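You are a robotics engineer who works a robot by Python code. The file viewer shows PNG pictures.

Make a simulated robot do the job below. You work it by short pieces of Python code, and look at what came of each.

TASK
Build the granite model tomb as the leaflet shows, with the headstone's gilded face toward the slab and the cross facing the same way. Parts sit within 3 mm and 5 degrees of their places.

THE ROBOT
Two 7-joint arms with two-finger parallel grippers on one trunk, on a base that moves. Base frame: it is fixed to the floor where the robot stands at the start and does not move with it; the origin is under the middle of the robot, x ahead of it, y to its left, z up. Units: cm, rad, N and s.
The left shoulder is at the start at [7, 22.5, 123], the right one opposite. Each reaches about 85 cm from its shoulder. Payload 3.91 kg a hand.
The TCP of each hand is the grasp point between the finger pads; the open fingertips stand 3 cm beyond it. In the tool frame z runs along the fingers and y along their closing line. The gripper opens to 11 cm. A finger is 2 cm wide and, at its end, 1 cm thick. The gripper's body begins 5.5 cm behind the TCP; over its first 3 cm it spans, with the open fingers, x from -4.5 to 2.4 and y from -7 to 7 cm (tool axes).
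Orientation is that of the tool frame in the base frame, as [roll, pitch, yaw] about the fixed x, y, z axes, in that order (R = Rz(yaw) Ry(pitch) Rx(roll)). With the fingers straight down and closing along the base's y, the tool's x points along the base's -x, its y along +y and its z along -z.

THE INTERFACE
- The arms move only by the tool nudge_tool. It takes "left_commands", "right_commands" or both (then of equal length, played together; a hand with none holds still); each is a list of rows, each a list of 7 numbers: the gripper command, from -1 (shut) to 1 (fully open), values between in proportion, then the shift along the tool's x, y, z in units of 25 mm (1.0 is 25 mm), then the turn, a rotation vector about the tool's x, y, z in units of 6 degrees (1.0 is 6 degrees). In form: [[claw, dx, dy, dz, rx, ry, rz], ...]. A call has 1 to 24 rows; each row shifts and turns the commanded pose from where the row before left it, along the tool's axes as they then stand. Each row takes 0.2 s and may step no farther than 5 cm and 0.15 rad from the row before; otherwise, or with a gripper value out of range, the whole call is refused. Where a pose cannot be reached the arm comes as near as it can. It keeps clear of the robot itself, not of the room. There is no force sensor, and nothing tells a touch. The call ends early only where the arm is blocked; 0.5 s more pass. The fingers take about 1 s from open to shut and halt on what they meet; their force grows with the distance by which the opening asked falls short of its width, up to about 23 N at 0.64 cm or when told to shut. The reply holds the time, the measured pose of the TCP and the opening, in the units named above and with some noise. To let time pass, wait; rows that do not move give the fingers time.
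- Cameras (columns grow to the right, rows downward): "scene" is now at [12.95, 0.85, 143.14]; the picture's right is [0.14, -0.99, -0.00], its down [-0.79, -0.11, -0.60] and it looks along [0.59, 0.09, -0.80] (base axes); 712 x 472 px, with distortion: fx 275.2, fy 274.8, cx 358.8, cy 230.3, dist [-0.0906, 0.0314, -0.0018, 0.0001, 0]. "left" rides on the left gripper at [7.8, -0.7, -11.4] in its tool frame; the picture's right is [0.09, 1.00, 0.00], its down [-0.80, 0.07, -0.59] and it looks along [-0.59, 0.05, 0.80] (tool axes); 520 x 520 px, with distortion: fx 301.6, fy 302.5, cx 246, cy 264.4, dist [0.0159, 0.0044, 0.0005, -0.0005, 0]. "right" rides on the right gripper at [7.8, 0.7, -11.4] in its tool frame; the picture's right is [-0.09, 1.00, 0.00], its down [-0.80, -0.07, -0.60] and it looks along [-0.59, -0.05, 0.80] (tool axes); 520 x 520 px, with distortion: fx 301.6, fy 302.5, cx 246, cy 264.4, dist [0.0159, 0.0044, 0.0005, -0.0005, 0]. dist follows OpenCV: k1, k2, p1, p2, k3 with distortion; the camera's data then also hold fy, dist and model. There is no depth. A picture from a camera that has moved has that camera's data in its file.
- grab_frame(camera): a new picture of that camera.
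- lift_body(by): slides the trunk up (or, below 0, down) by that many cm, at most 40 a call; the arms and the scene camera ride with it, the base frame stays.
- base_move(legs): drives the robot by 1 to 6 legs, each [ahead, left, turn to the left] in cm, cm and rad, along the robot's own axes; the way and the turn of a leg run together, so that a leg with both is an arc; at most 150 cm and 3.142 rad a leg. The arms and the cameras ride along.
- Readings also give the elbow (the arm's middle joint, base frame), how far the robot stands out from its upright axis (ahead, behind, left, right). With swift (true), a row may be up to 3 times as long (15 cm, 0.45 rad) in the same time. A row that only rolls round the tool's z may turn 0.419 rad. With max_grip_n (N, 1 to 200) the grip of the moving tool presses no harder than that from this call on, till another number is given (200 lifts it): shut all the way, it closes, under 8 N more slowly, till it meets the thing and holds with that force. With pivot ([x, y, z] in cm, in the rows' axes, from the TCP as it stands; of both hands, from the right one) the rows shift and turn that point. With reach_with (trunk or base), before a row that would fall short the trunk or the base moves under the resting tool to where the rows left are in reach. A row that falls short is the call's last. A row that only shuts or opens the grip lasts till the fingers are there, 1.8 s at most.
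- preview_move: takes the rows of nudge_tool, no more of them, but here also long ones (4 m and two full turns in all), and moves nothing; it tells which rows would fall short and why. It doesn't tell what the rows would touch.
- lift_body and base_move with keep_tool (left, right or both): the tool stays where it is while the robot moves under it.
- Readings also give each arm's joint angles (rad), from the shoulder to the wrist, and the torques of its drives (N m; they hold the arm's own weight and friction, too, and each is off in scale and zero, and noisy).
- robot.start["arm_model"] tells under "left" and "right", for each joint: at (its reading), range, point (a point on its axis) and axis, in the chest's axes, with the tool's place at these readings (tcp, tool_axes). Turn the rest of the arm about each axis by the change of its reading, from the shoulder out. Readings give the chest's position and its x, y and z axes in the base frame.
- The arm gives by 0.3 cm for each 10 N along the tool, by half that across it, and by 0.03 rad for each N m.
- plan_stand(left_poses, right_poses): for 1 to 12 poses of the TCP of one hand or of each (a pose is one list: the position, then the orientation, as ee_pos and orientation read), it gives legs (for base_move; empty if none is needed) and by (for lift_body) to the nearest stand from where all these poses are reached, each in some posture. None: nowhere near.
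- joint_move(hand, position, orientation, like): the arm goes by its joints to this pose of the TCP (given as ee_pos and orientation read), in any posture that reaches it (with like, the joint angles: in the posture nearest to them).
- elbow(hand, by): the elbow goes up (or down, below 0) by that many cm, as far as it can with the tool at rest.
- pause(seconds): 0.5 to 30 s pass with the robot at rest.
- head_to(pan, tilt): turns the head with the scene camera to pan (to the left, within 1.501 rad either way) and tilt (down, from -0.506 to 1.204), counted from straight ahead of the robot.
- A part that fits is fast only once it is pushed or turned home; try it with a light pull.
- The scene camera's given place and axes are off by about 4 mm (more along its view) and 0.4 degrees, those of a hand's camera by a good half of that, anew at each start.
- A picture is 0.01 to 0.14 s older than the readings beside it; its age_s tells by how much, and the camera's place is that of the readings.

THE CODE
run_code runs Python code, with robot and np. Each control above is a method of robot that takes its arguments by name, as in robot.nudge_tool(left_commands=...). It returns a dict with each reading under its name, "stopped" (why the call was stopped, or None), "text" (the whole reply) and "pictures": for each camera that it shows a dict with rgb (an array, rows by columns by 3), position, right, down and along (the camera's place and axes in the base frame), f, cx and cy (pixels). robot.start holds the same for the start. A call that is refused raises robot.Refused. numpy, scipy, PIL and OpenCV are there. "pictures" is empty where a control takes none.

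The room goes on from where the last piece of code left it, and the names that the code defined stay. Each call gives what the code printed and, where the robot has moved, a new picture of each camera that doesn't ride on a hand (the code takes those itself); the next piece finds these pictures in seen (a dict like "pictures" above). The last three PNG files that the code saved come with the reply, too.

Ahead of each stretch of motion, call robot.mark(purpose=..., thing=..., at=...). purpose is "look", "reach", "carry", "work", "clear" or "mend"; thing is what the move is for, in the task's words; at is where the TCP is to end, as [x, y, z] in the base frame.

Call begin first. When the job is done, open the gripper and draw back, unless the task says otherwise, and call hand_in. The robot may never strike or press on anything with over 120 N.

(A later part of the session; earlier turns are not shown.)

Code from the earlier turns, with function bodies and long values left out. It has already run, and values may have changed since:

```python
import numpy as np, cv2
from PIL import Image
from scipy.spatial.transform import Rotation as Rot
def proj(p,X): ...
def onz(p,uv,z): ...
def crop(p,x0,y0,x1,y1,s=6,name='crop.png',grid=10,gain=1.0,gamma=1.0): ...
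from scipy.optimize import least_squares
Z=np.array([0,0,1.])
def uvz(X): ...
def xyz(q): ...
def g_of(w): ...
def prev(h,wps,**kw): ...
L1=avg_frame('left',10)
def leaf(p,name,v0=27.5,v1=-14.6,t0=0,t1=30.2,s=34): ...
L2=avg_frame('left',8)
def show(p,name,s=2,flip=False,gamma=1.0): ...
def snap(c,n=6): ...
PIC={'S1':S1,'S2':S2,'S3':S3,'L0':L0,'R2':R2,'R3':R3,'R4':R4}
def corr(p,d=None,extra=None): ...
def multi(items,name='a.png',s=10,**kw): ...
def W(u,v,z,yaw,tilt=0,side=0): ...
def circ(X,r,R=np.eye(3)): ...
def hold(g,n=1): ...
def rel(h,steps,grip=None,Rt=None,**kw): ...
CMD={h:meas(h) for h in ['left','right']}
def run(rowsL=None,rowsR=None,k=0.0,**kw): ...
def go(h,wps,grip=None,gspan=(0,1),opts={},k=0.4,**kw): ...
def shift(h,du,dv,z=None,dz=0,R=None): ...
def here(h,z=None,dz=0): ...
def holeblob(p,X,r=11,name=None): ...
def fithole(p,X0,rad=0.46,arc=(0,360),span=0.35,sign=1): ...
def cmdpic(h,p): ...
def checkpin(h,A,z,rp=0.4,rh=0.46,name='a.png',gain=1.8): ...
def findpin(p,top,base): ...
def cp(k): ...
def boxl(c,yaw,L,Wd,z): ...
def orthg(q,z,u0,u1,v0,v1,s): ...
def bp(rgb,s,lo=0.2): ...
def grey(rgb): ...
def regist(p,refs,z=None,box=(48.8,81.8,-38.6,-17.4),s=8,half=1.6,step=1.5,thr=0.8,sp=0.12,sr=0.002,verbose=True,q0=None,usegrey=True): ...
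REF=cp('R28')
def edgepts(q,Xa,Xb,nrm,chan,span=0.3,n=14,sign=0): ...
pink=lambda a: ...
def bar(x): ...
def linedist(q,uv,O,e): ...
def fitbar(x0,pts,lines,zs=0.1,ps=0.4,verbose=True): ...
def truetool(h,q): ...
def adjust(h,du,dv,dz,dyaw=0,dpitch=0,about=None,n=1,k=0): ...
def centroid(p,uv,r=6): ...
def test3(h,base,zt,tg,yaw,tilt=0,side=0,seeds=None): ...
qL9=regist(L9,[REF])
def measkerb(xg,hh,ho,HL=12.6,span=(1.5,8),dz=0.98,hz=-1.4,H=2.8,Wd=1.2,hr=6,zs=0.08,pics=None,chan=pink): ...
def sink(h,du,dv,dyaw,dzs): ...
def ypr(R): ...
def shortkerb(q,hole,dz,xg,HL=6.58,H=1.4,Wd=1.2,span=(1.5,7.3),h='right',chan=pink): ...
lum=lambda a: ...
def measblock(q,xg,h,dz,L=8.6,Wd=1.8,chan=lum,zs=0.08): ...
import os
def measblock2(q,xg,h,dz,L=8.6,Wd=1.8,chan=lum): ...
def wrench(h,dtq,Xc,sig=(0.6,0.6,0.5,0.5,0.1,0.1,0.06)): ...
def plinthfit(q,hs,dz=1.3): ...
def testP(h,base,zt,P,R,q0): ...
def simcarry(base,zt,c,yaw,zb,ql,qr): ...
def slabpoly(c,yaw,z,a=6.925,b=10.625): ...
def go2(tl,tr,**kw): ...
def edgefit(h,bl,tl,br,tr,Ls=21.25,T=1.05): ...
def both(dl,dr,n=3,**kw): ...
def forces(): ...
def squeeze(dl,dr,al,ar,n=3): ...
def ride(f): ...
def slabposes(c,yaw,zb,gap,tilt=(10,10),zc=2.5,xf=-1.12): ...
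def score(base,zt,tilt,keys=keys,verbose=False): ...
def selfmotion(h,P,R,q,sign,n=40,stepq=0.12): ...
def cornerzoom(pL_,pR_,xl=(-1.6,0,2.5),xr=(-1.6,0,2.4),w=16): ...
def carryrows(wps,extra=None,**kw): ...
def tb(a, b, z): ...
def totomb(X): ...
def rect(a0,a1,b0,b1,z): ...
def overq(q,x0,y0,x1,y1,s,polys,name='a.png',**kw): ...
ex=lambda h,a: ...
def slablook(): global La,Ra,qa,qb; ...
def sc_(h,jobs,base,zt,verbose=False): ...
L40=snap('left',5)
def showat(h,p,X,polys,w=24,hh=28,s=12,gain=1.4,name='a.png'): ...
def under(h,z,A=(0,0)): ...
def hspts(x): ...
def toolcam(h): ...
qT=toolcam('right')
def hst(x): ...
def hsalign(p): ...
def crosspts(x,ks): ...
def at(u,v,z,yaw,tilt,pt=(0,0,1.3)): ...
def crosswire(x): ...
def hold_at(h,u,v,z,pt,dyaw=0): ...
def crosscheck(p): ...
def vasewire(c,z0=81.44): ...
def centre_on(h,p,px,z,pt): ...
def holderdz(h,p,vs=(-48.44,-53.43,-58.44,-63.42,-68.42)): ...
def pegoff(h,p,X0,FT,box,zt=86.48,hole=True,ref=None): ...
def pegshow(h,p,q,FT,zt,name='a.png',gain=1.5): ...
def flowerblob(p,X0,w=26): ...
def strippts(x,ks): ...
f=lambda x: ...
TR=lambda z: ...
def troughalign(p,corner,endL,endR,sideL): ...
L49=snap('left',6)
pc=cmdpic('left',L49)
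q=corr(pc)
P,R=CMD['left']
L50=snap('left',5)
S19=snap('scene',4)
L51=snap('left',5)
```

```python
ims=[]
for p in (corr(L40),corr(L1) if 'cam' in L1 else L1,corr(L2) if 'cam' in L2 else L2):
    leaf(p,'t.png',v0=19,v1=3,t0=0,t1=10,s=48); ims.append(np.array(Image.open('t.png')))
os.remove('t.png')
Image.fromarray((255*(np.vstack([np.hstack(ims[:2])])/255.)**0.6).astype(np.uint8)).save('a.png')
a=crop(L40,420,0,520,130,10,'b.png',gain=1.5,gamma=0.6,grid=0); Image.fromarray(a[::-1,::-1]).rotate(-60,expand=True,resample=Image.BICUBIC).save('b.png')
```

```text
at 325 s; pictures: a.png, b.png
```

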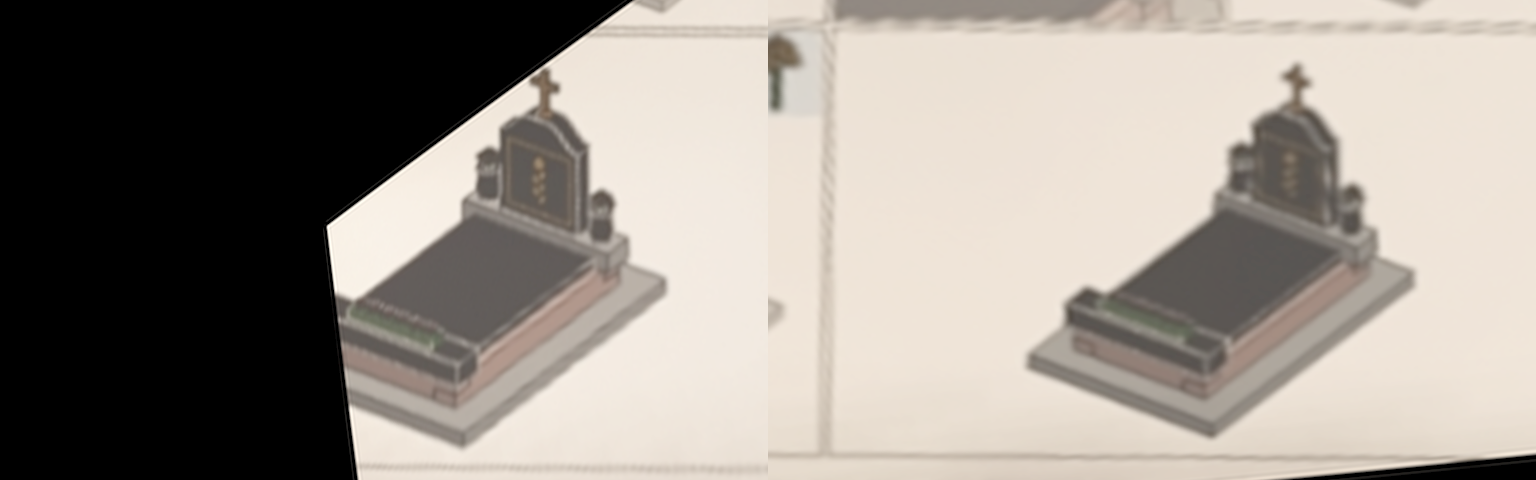

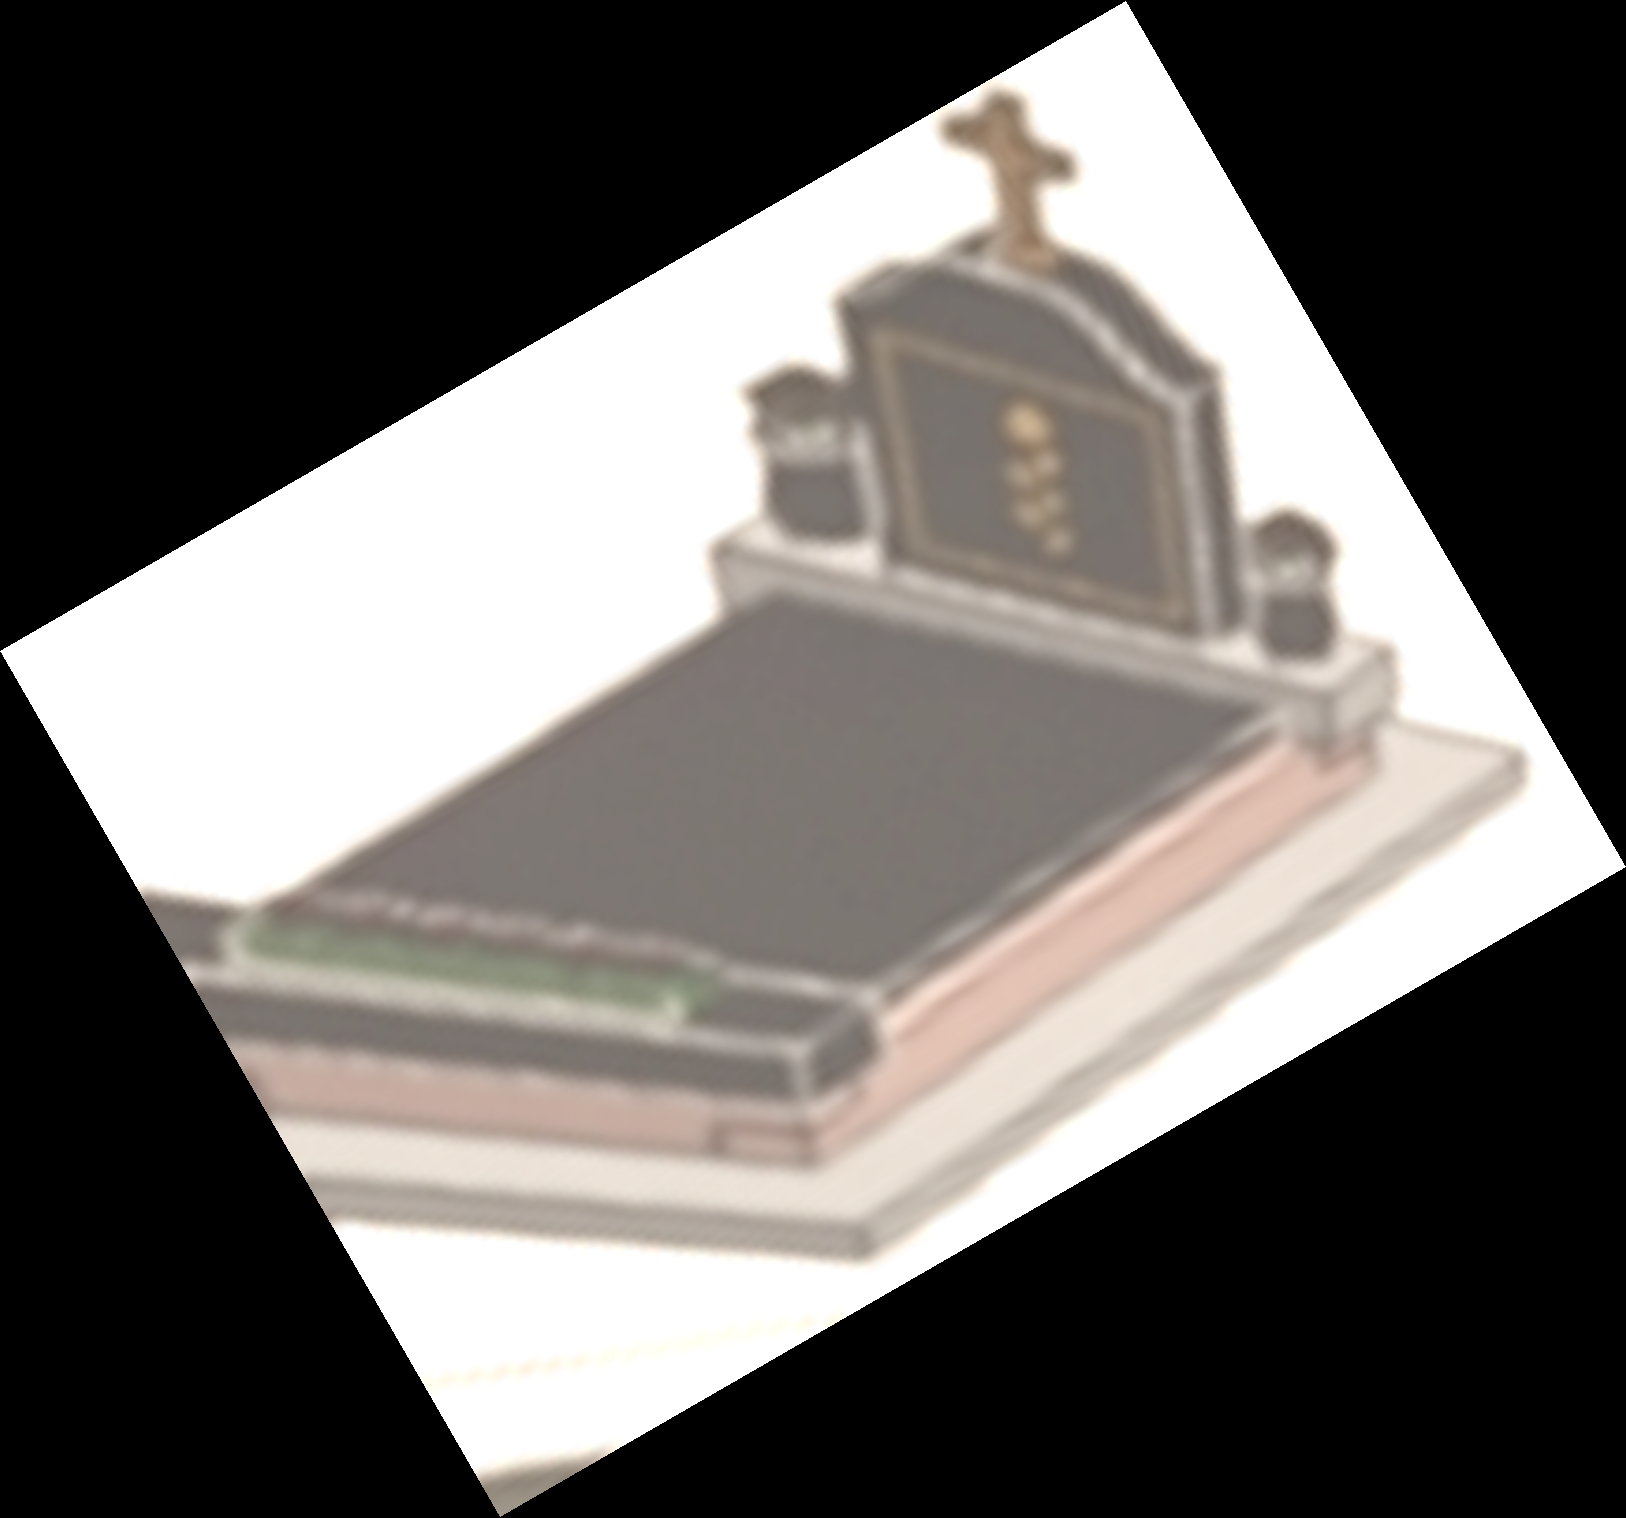

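```python
robot.mark(purpose='reach',thing='flower for the right vase',at=xyz([56.36,-64.25,85.5]).round(1).tolist())
r=go('right',[shift('right',0.03,0.0,dz=-3.05)],grip=g_of(3.5),vmax=1.5,acc=0.7,k=0)
R87=snap('right',4)
r=run(rowsR=hold(-1),max_grip_n=12)
R88=snap('right',5); PIC['R88']=R88; dzh=holderdz('right',R88,vs=(-58.44,-63.42,-68.42))
multi([(R87,243,222,38,42),(R88,243,222,38,42)],'a.png',s=10,gain=2.0,grid=5)
```

```text
right cmd [ 56.36 -64.23  85.46] [89.49  0.19 20.09] meas-cmd [ 0.08  0.13 -0.05] [ 0.01 -0.23  0.  ] open 3.46 q [1.13, 1.2, -1.99, 1.78, -0.58, -0.02, 0.57] tq [9.9, 3.2, 5.6, 3.2, 0.3, 0.2, 0.1] t 326.7
right cmd [ 56.36 -64.23  85.46] [89.49  0.19 20.09] meas-cmd [ 0.1   0.11 -0.07] [ 0.03 -0.19  0.13] open 2.84 q [1.12, 1.2, -1.98, 1.78, -0.58, -0.02, 0.57] tq [9.1, 2.6, 5.5, 3.0, 0.5, 0.2, 0.1] t 327.9
-58.44 [332.6 249.2] [ 50.7  -58.39  81.44] 0.41 0.93
-63.42 [346.9 195.5] [ 50.68 -63.37  81.44] 0.43 1.0
-68.42 [371.7 104.2] [ 50.64 -68.37  81.44] 0.45 1.07
hand higher than thought by -0.0
at 328 s; pictures: scene, a.png
```

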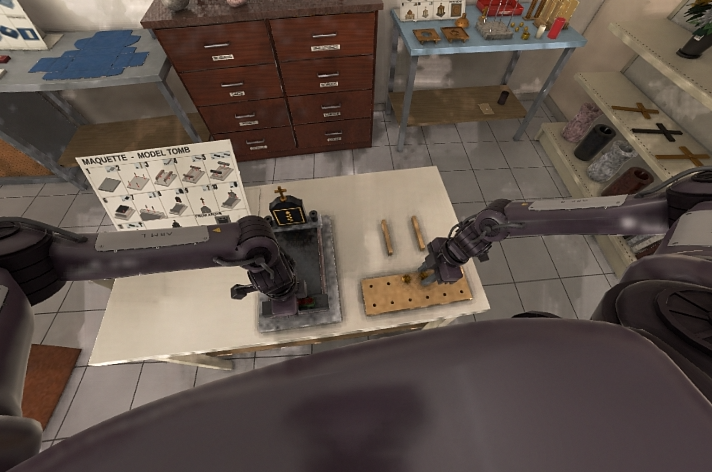

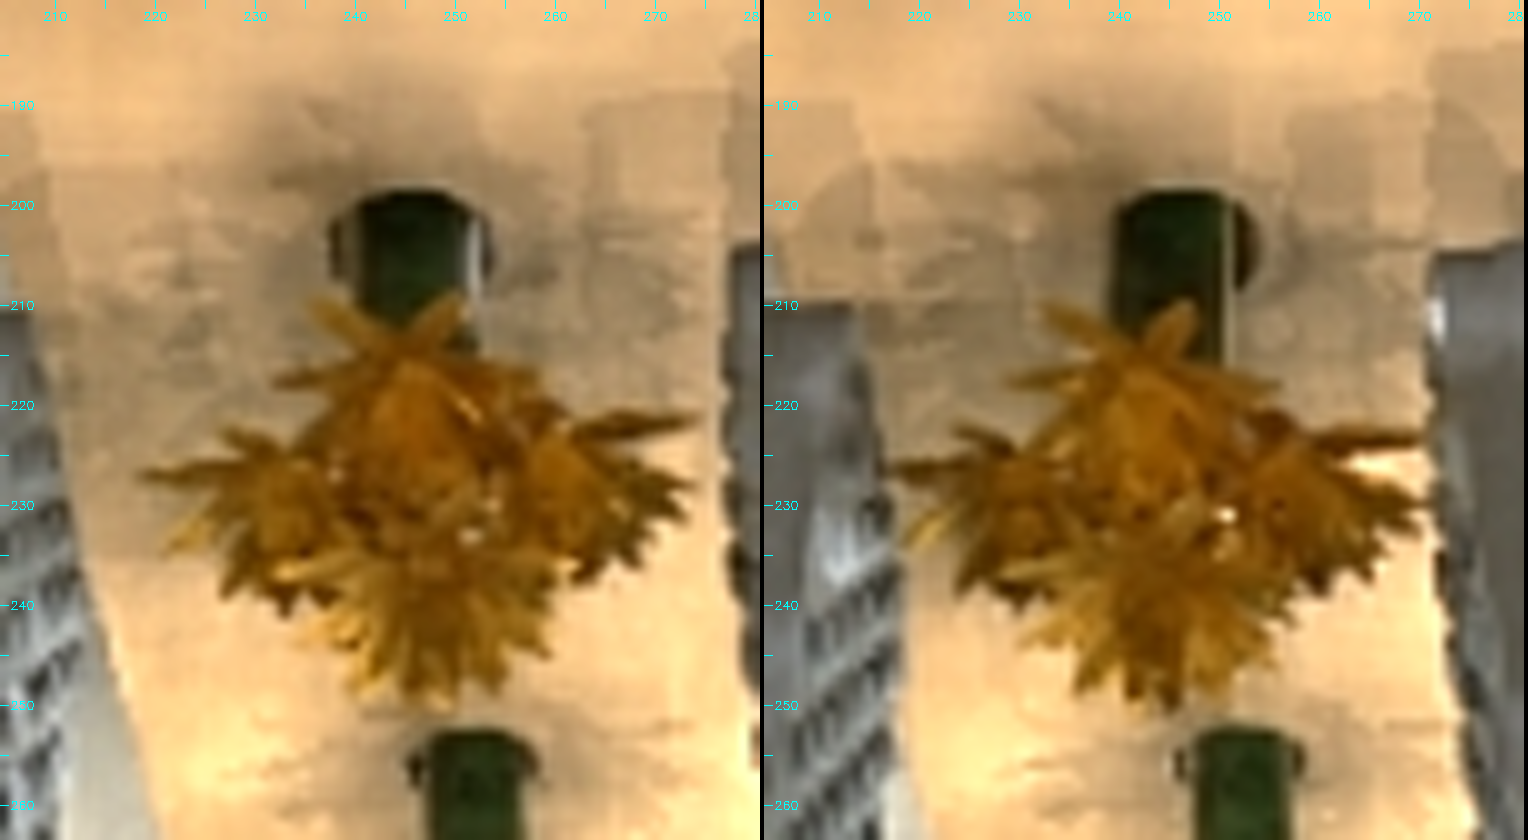

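```python
pc=cmdpic('right',R88); q=corr(pc); P,R=CMD['right']
F_=onz(q,[(245.2,204.0)],81.44)[0]; FT=R.T@(F_-P); AX=R.T@Z; print(FT.round(2),uvz(F_).round(2))
robot.mark(purpose='carry',thing='flower for the right vase',at=xyz([77.8,-35.4,93.2]).round(1).tolist())
wp=[shift('right',-0.1,0,dz=4.8),hold_at('right',62,-58,89,FT),hold_at('right',76.5,-39.5,93.8,FT),hold_at('right',77.78,-34.75,93.6,FT),hold_at('right',77.78,-34.75,92.6,FT)]
t=prev('right',wp)['text']
if 'every row' in t:
    r=go('right',wp,acc=1.1,vmax=3.5)
    R89=snap('right',6); PIC['R89']=R89; show(R89,'b.png',gamma=0.8); crop(R89,205,135,285,260,8,'a.png',gain=1.8,gamma=0.8,grid=5)
```

```text
[0.63 0.13 4.05] [ 56.24 -63.43  81.44]
13 every row is in reach
right cmd [ 77.9  -35.55  96.62] [89.49  0.19 20.09] meas-cmd [-0.01  0.27 -0.35] [ 0.03  0.11 -0.09] open 2.84 q [1.37, 0.22, -1.78, 0.99, -0.98, 0.18, 0.92] tq [21.0, -0.9, 7.0, 1.3, 0.6, 0.2, -0.0] t 331.4
at 331 s; pictures: scene, b.png, a.png
```

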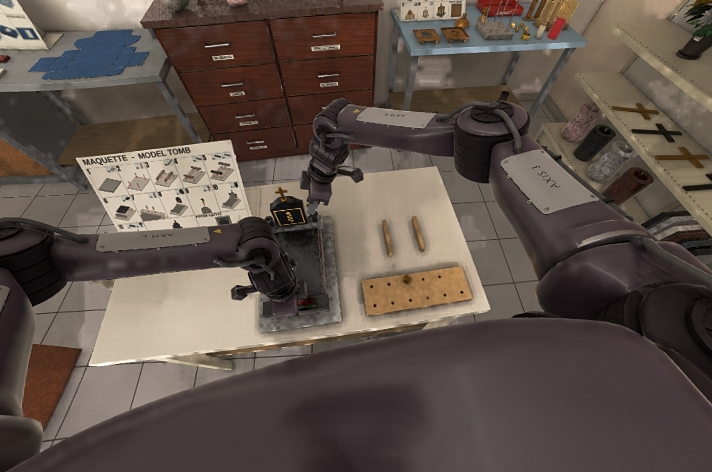

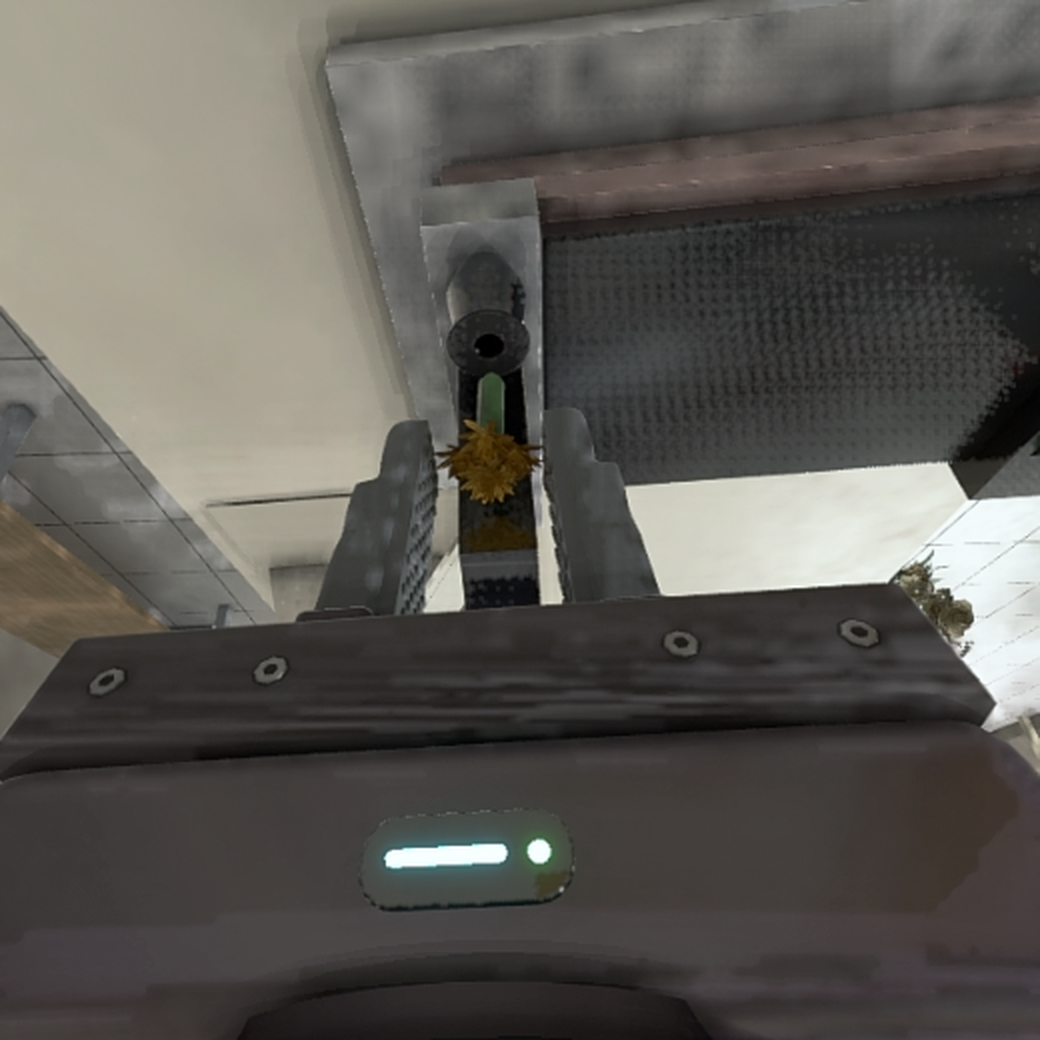

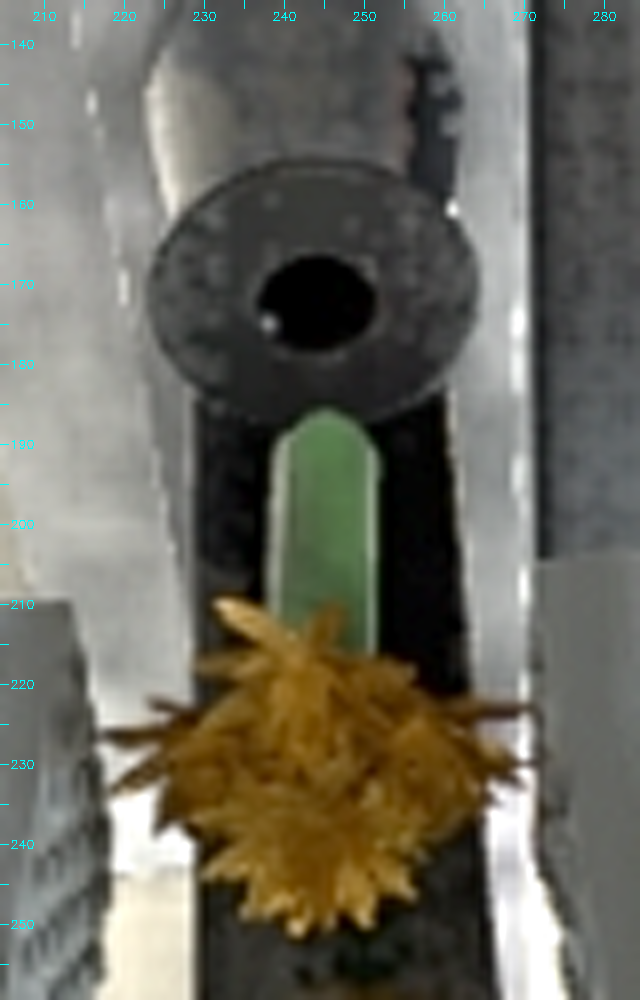

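```python
ex_=-np.array([AX[2],0,-AX[0]])
for rt in(0.15,0.25):
    so=least_squares(lambda x:proj(qT,FT-AX*x[0]+rt*ex_+[0,x[1],0])[0]-(245.3,185.5),[1.0,0]); print(rt,so.x.round(2))
FT=FT+[0,so.x[1],0]
q89=regist(R89,[REF,qL9],box=(60,81.8,-39.5,-34.5),half=0.9,step=0.7); P,R=truetool('right',q89); F_=P+R@FT
XH=onz(q89,[(244.1,172.2)],89.87)[0]; print('hole',uvz(XH).round(2),'foot',uvz(F_).round(2),'shift',uvz(XH-F_).round(2))
print(uvz(onz(q89,[(222.8,171.7),(264.8,170.5)],89.87)).round(2))
```

```text
0.15 [1.3  0.06]
0.25 [1.19 0.07]
right n 42 med px 0.94 moved [-0.04 -0.06  0.03] [ 0.01  0.06 -0.08]
hole [ 77.71 -34.71  89.87] foot [ 77.67 -34.57  92.33] shift [ 0.04 -0.14 -2.46]
[[ 78.96 -34.89  89.87]
 [ 76.48 -34.69  89.87]]
at 331 s; pictures: none, as the robot has not moved
```

```python
r=adjust('right',0.04,-0.15,-1.05,n=3)
R90=snap('right',5); q90,_=pegoff('right',R90,None,FT,(60,81.8,-39.5,-34.5),hole=False,ref=XH); pegshow('right',R90,q90,FT,89.87,gain=2.5)
```

```text
right cmd [ 77.94 -35.6   95.43] [89.5   0.23 20.06] meas-cmd [0.02 0.08 0.07] [ 0.08  0.04 -0.09] open 2.84 q [1.36, 0.22, -1.78, 0.97, -0.96, 0.18, 0.91] tq [21.6, -0.8, 6.8, 1.4, 0.6, 0.2, -0.0] t 332.9
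right n 64 med px 1.26 moved [-0.13 -0.05 -0.09] [ 0.01  0.03 -0.21]
true foot [ 77.7  -34.82  91.42] cmd foot [ 77.75 -34.8   91.41] axis [-0.004  0.003  1.   ]
shift to ref [ 0.02  0.11 -1.55]
at 333 s; pictures: scene, a.png
```

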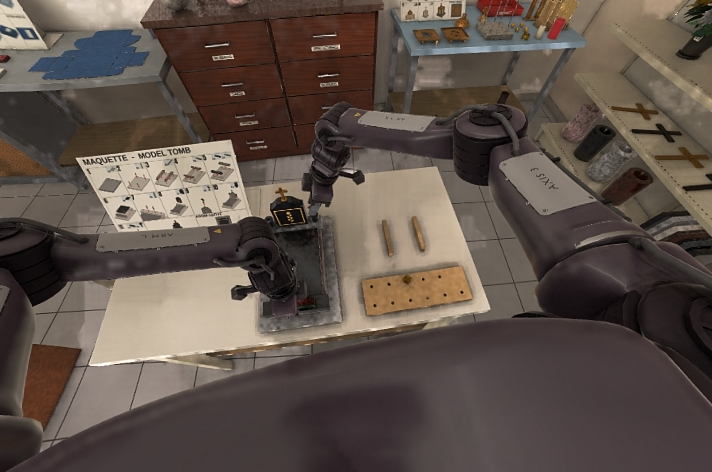

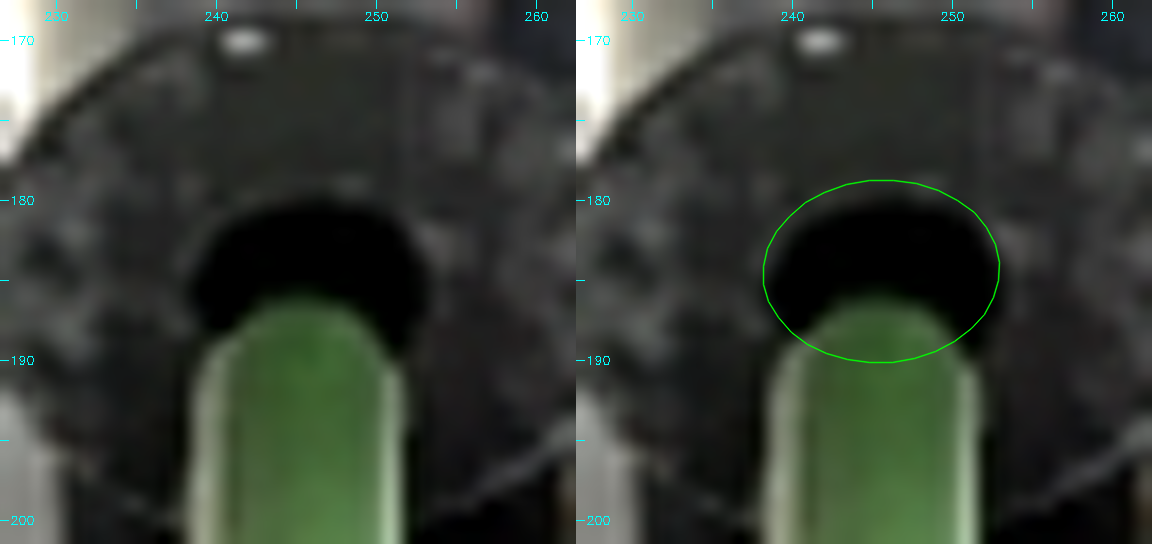

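```python
r=rel('right',[(-0.02,0.09,-0.15),(0,0,-0.3),(-0.01,0,-0.35),(-0.015,0,-0.4),(-0.015,0,-0.4),(-0.01,0,-0.3),(-0.01,0,-0.2)])
R91=snap('right',5); q91,_=pegoff('right',R91,None,FT,(60,81.8,-39.5,-34.5),hole=False,ref=XH)
multi([(R89,243,215,38,48),(R91,243,215,38,48)],'a.png',s=9,gain=2.2,grid=5)
```

```text
right cmd [ 77.86 -35.51  93.33] [89.5   0.23 20.06] meas-cmd [ 0.06 -0.1   0.  ] [ 0.07  0.07 -0.06] open 2.84 q [1.32, 0.19, -1.8, 0.91, -0.93, 0.19, 0.88] tq [21.2, -0.9, 6.4, 1.5, 0.6, 0.1, 0.0] t 334.6
right n 61 med px 1.35 moved [ 0.   -0.01 -0.01] [-0.01 -0.07 -0.11]
true foot [ 77.77 -34.79  89.29] cmd foot [ 77.67 -34.71  89.31] axis [-0.005  0.002  1.   ]
shift to ref [-0.05  0.09  0.58]
at 335 s; pictures: scene, a.png
```

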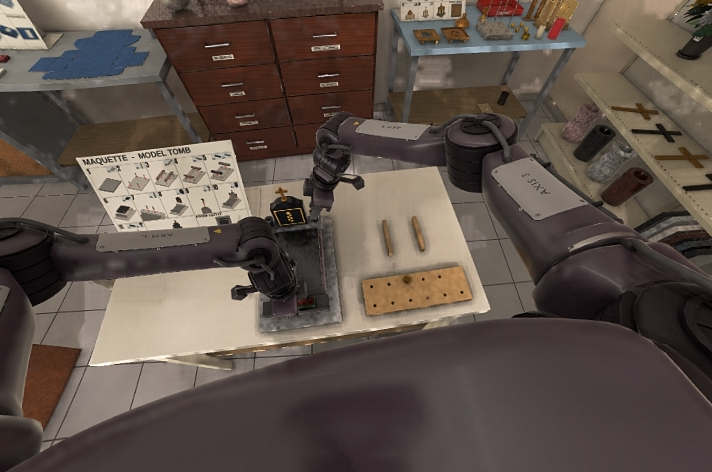

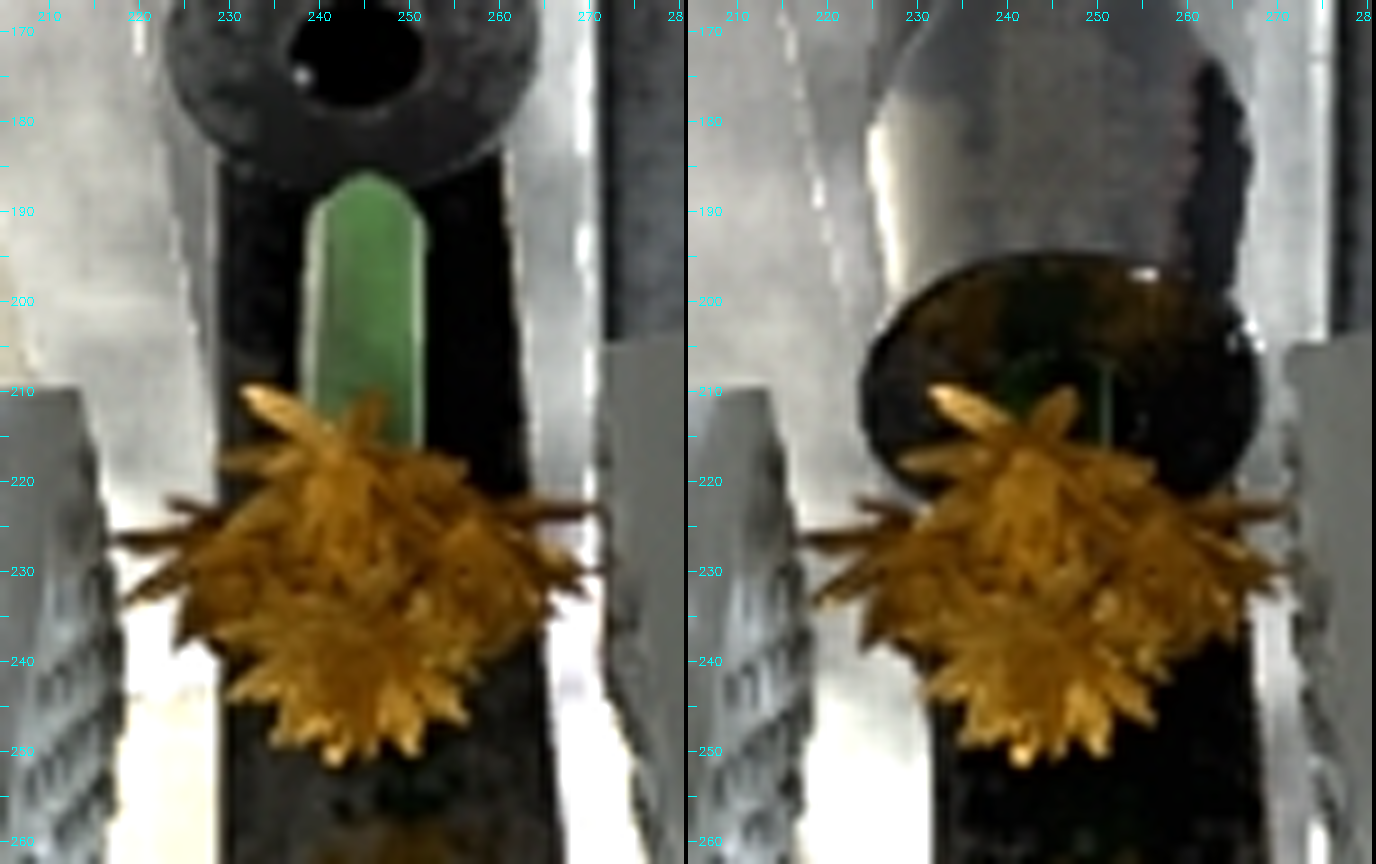

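```python
r=rel('right',[(-0.03,0.04,-0.2),(0,0,-0.2)])
R92=snap('right',4)
robot.mark(purpose='clear',thing='flower in the right vase',at=xyz([74,-48,100]).round(1).tolist())
r=rel('right',[(0,0,0.1),(0,0,0),(0,0,0)],grip=g_of(4.2))
R93=snap('right',4)
multi([(R91,243,215,34,48),(R92,243,215,34,48),(R93,243,215,34,48)],'a.png',s=8,gain=2.2,grid=5)
```

```text
right cmd [ 77.83 -35.47  92.93] [89.5   0.23 20.06] meas-cmd [0.09 0.02 0.15] [ 0.09  0.09 -0.01] open 2.84 q [1.31, 0.19, -1.8, 0.9, -0.93, 0.19, 0.87] tq [20.8, -0.2, 6.1, 1.5, 0.5, 0.1, 0.1] t 335.3
right cmd [ 77.83 -35.47  93.03] [89.5   0.23 20.06] meas-cmd [0.04 0.01 0.05] [ 0.07  0.05 -0.01] open 4.15 q [1.31, 0.19, -1.8, 0.9, -0.93, 0.19, 0.87] tq [21.5, -0.6, 6.2, 1.4, 0.6, 0.2, 0.0] t 336.3
at 336 s; pictures: scene, a.png
```

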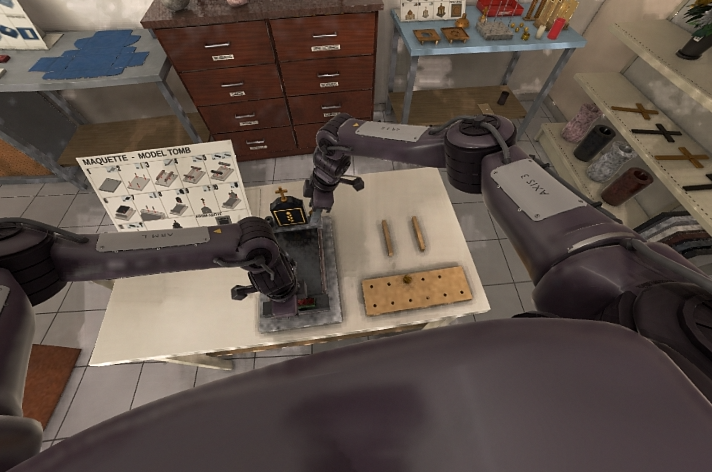

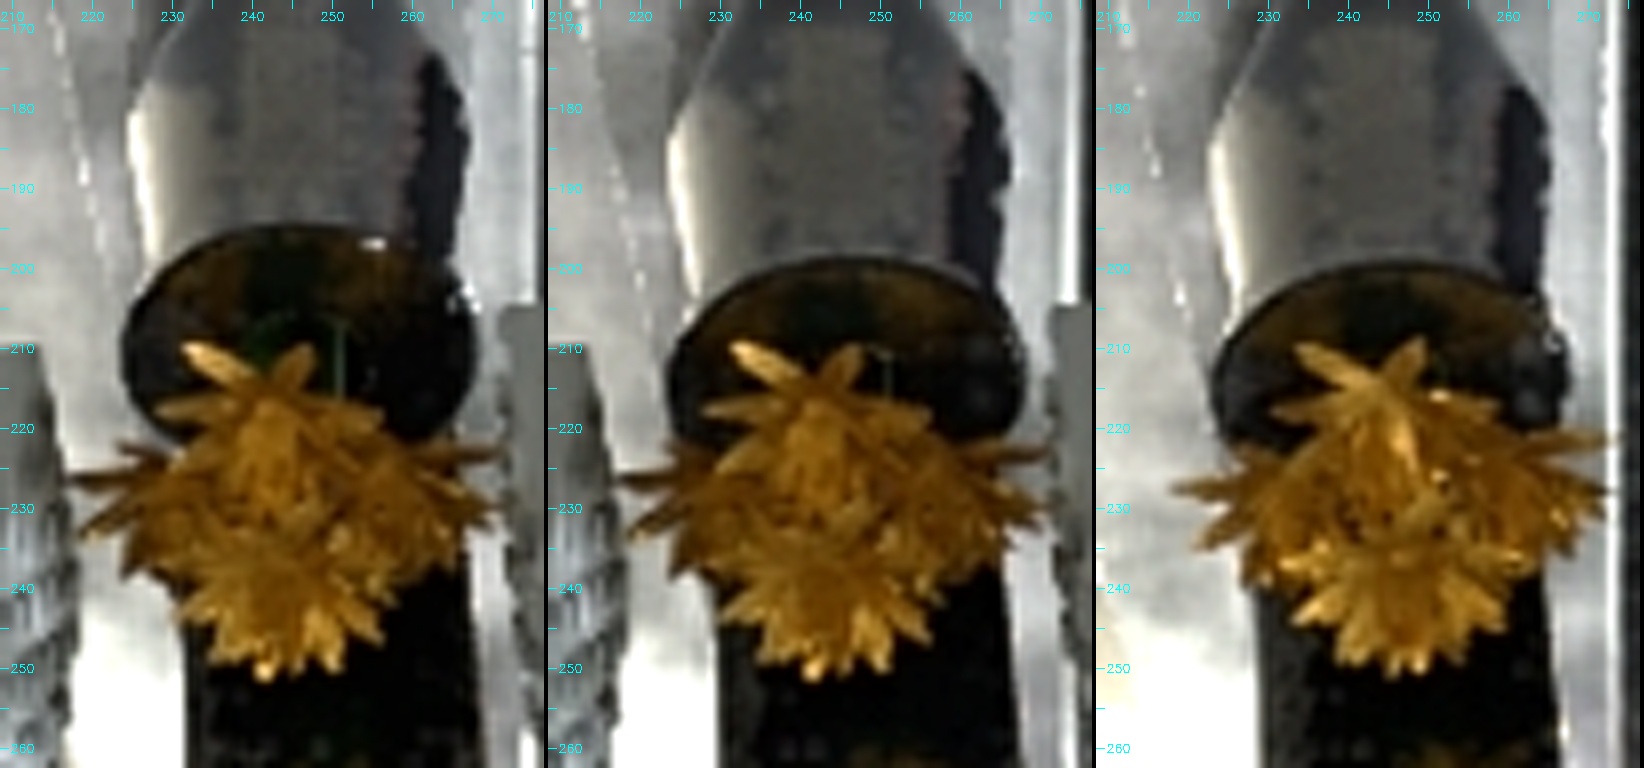

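```python
PF2=(0,0,2.2)
r=go('right',[shift('right',0,-1.8,dz=4.2),W(77,-58,99,89.5,20)],blend=2.5)
robot.mark(purpose='reach',thing='flower for the left vase',at=xyz([56.4,-57.9,85.5]).round(1).tolist())
wl=[here('left',dz=4.2),at(55,-45,91,-90,14,PF2),at(56.4,-58.7,89,-90,20,PF2),at(56.4,-58.7,86.5,-90,20,PF2)]
t=prev('left',wl,blend=2.2)['text']
if 'every row' in t:
    r=go('left',wl,grip=g_of(4.0),blend=2.2)
    L52=snap('left',6); PIC['L52']=L52; dzh=holderdz('left',L52,vs=(-53.43,-58.44,-63.42))
    showat('left',L52,xyz([56.4,-58.7,82.8]),[circ(xyz([56.44,-58.7,81.44]),0.43),circ(xyz([56.4,-58.7,83.4]),1.2)],w=32,hh=36,s=11,gain=1.6,name='a.png')
    R94=snap('right',6); PIC['R94']=R94; show(R94,'b.png',gamma=0.8)
```

```text
right cmd [ 77. -58.  99.] [89.5   0.17 20.  ] meas-cmd [-0.1   0.33  0.03] [0.09 0.1  0.09] open 4.15 q [1.46, 0.81, -1.82, 1.34, -1.01, 0.27, 0.69] tq [18.1, 0.8, 7.7, 1.1, 0.4, 0.3, -0.0] t 339.3
11 every row is in reach
left cmd [ 56.4  -57.95  88.57] [-90.   0. -20.] meas-cmd [-0.17 -0.21 -0.13] [ 0.04 -0.01  0.15] open 4.19 q [1.13, -0.21, -1.88, 1.16, -0.86, -0.19, 1.18] tq [15.2, -4.6, 7.3, 2.5, 0.4, 0.4, 0.1] t 342.1
-53.43 [147.   66.5] [ 51.08 -53.66  81.44] 0.43 0.94
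-58.44 [162.7 159. ] [ 51.04 -58.67  81.44] 0.41 0.83
-63.42 [172.3 216.2] [ 51.01 -63.67  81.44] 0.39 0.69
hand higher than thought by -0.03
at 342 s; pictures: scene, a.png, b.png
```

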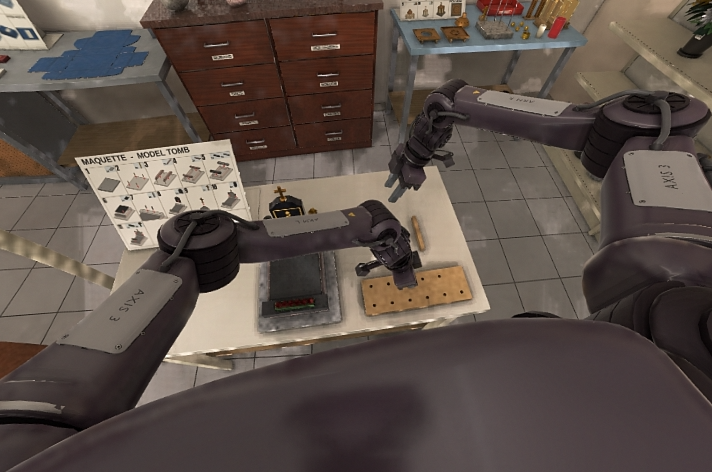

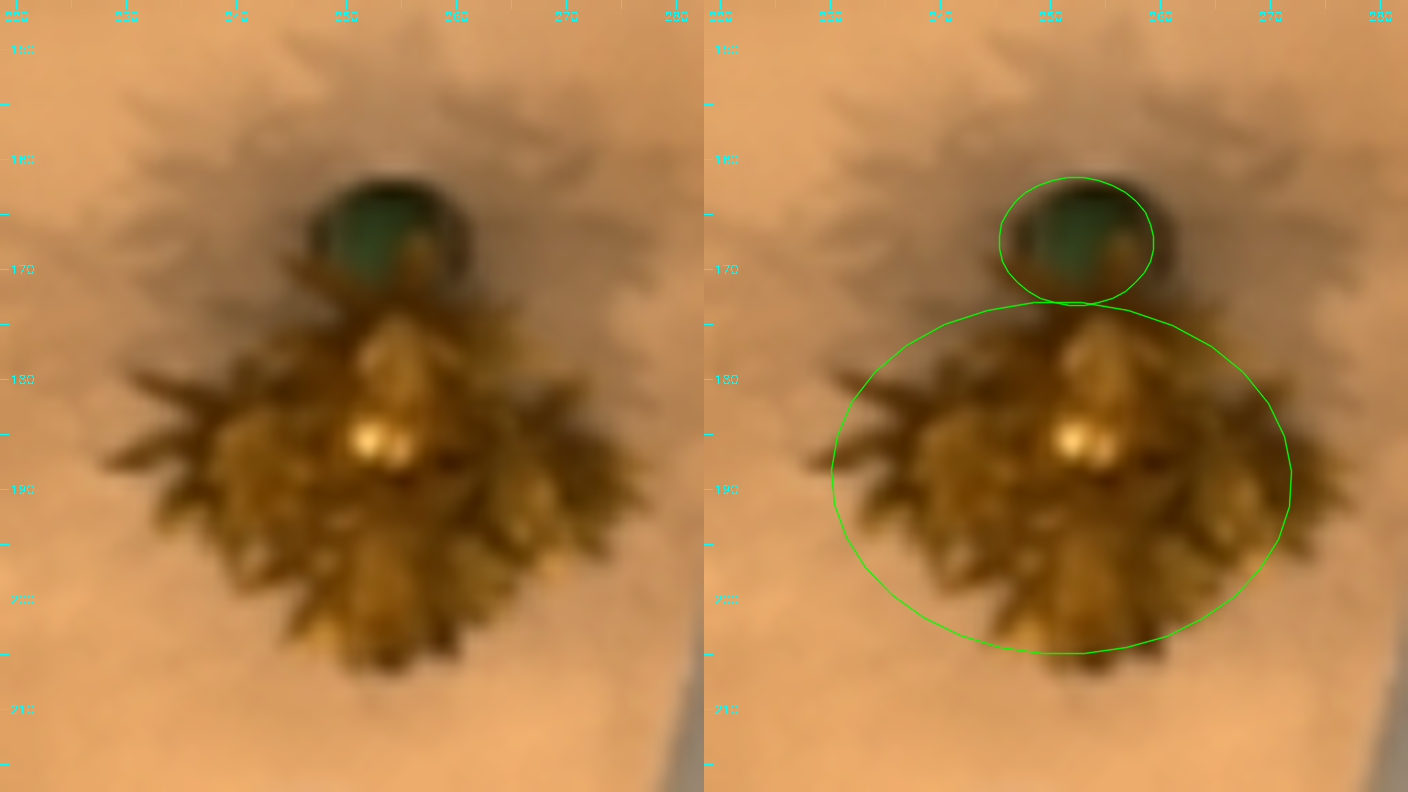

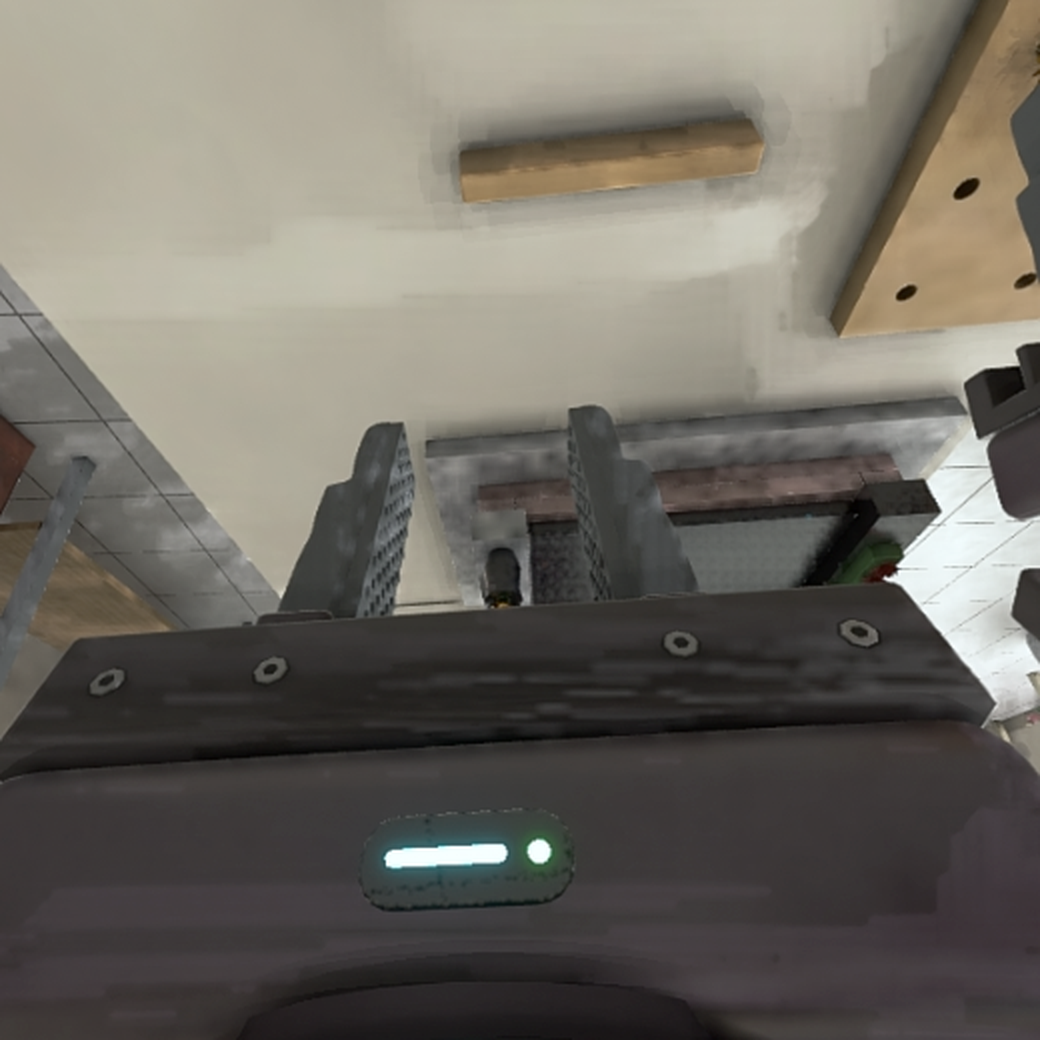

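```python
d=centre_on('left',L52,(254,167.6),81.44,PF2); print(d)
r=go('left',[shift('left',d[0],d[1],dz=-1.0),shift('left',d[0],d[1],dz=-3.03)],grip=g_of(3.5),vmax=1.5,acc=0.7,k=0,blend=0.5)
L53=snap('left',4)
r=run(rowsL=hold(-1),max_grip_n=12)
L54=snap('left',5); PIC['L54']=L54; dzh=holderdz('left',L54,vs=(-53.43,-58.44,-63.42))
multi([(L53,249,222,38,42),(L54,249,222,38,42)],'a.png',s=10,gain=2.0,grid=5)
```

```text
[ 0.21106503  0.08757614 -5.00694297]
left cmd [ 56.54 -57.94  85.49] [-89.98  -0.01 -19.94] meas-cmd [0.05 0.14 0.06] [ 0.01  0.04 -0.11] open 3.45 q [1.08, -0.23, -1.92, 1.06, -0.81, -0.17, 1.11] tq [14.4, -5.4, 6.4, 2.4, 0.4, 0.3, 0.3] t 344.4
left cmd [ 56.54 -57.94  85.49] [-89.98  -0.01 -19.94] meas-cmd [0.13 0.14 0.06] [ 0.01 -0.22  0.09] open 2.81 q [1.08, -0.23, -1.92, 1.05, -0.81, -0.17, 1.11] tq [14.8, -5.1, 6.5, 2.6, 0.3, 0.3, 0.2] t 345.4
-53.43 [122.6 105.9] [ 50.9  -53.77  81.44] 0.43 0.98
-58.44 [145.7 196.1] [ 50.86 -58.74  81.44] 0.41 0.84
-63.42 [159.5 250. ] [ 50.84 -63.71  81.44] 0.39 0.69
hand higher than thought by 0.06
at 345 s; pictures: scene, a.png
```

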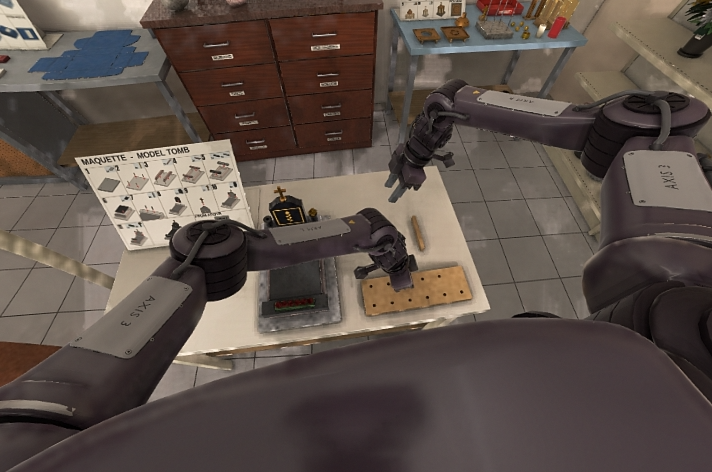

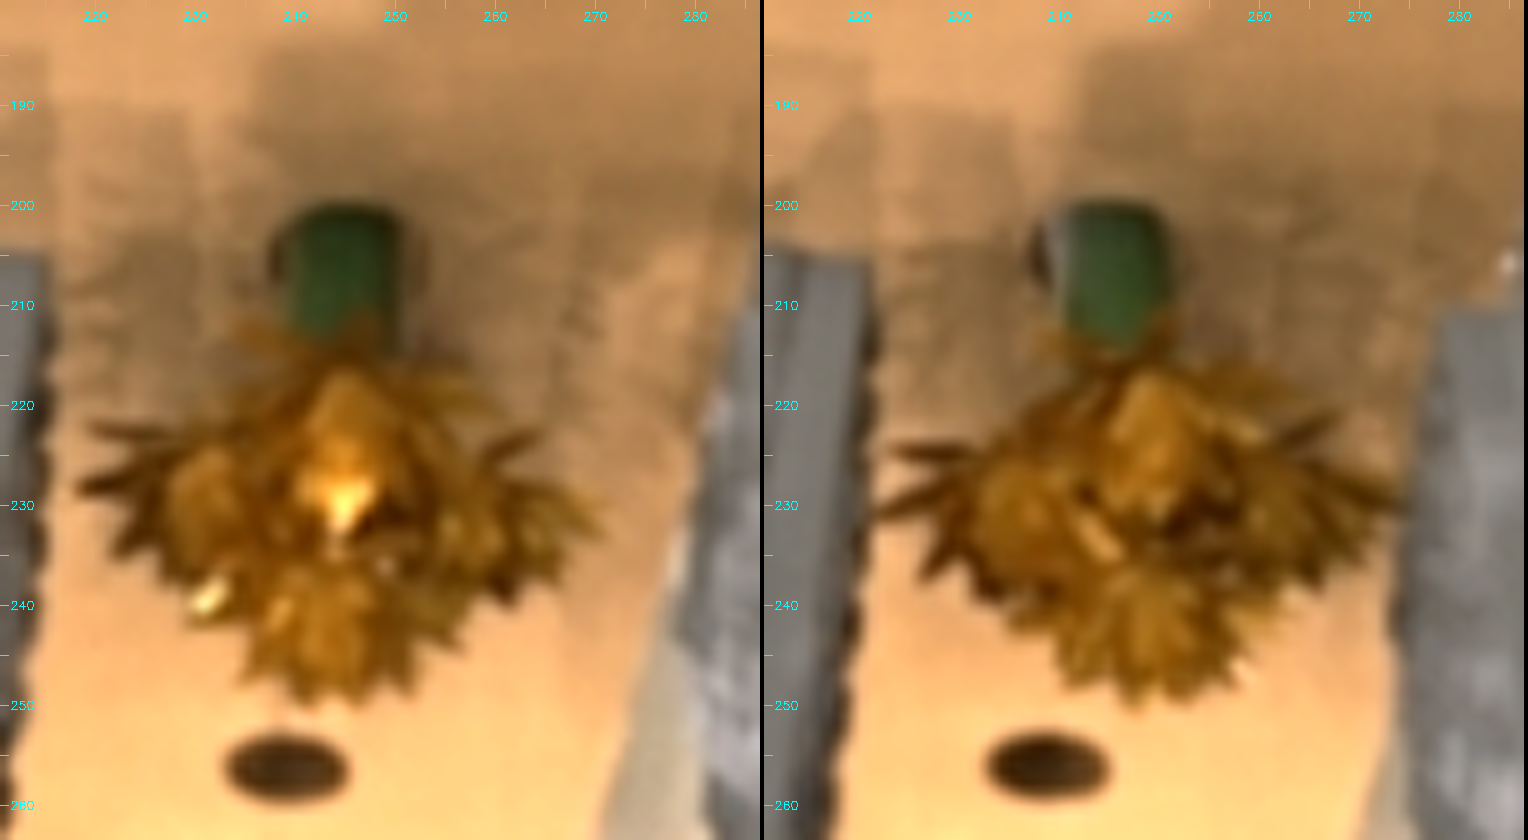

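```python
pc=cmdpic('left',L54); q=corr(pc); P,R=CMD['left']
F_=onz(q,[(245.2,205.3)],81.40)[0]; FT=R.T@(F_-P); st_=xyz([np.sin(np.radians(5)),0,np.cos(np.radians(5))]); AX=R.T@st_; print(FT.round(2),uvz(F_).round(2))
Rn=Rot.from_rotvec(np.cross(st_,Z)/np.linalg.norm(np.cross(st_,Z))*np.radians(5)).as_matrix()@R; print(uvz(Rn@AX).round(3),ypr(Rn))
ha=lambda u,v,z: (xyz([u,v,z])-Rn@FT,Rn)
robot.mark(purpose='carry',thing='flower for the left vase',at=xyz([77.7,-20.9,93.2]).round(1).tolist())
wp=[shift('left',0.05,0,dz=4.8),ha(58,-48,90),ha(67,-21,93.6),ha(77.4,-19,93.8),ha(77.92,-21.75,93.5),ha(77.92,-21.75,92.6)]
t=prev('left',wp)['text']
if 'every row' in t:
    r=go('left',wp,acc=1.1,vmax=3.5)
    L55=snap('left',6); PIC['L55']=L55; show(L55,'b.png',gamma=0.8); crop(L55,205,135,285,260,8,'a.png',gain=1.8,gamma=0.8,grid=5)
```

```text
[ 0.55 -0.21  4.15] [ 56.34 -58.84  81.4 ]
[-0. -0.  1.] [-91.8    4.69 -19.94]
17 every row is in reach
left cmd [ 77.77 -20.85  96.69] [-91.8    4.69 -19.94] meas-cmd [-0.08  0.07  0.18] [ 0.12  0.09 -0.02] open 2.81 q [1.45, 0.47, -1.9, 1.08, -0.92, 0.33, 0.58] tq [20.4, 0.4, 7.3, -0.2, 0.3, 0.4, 0.3] t 350.4
at 350 s; pictures: scene, b.png, a.png
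```

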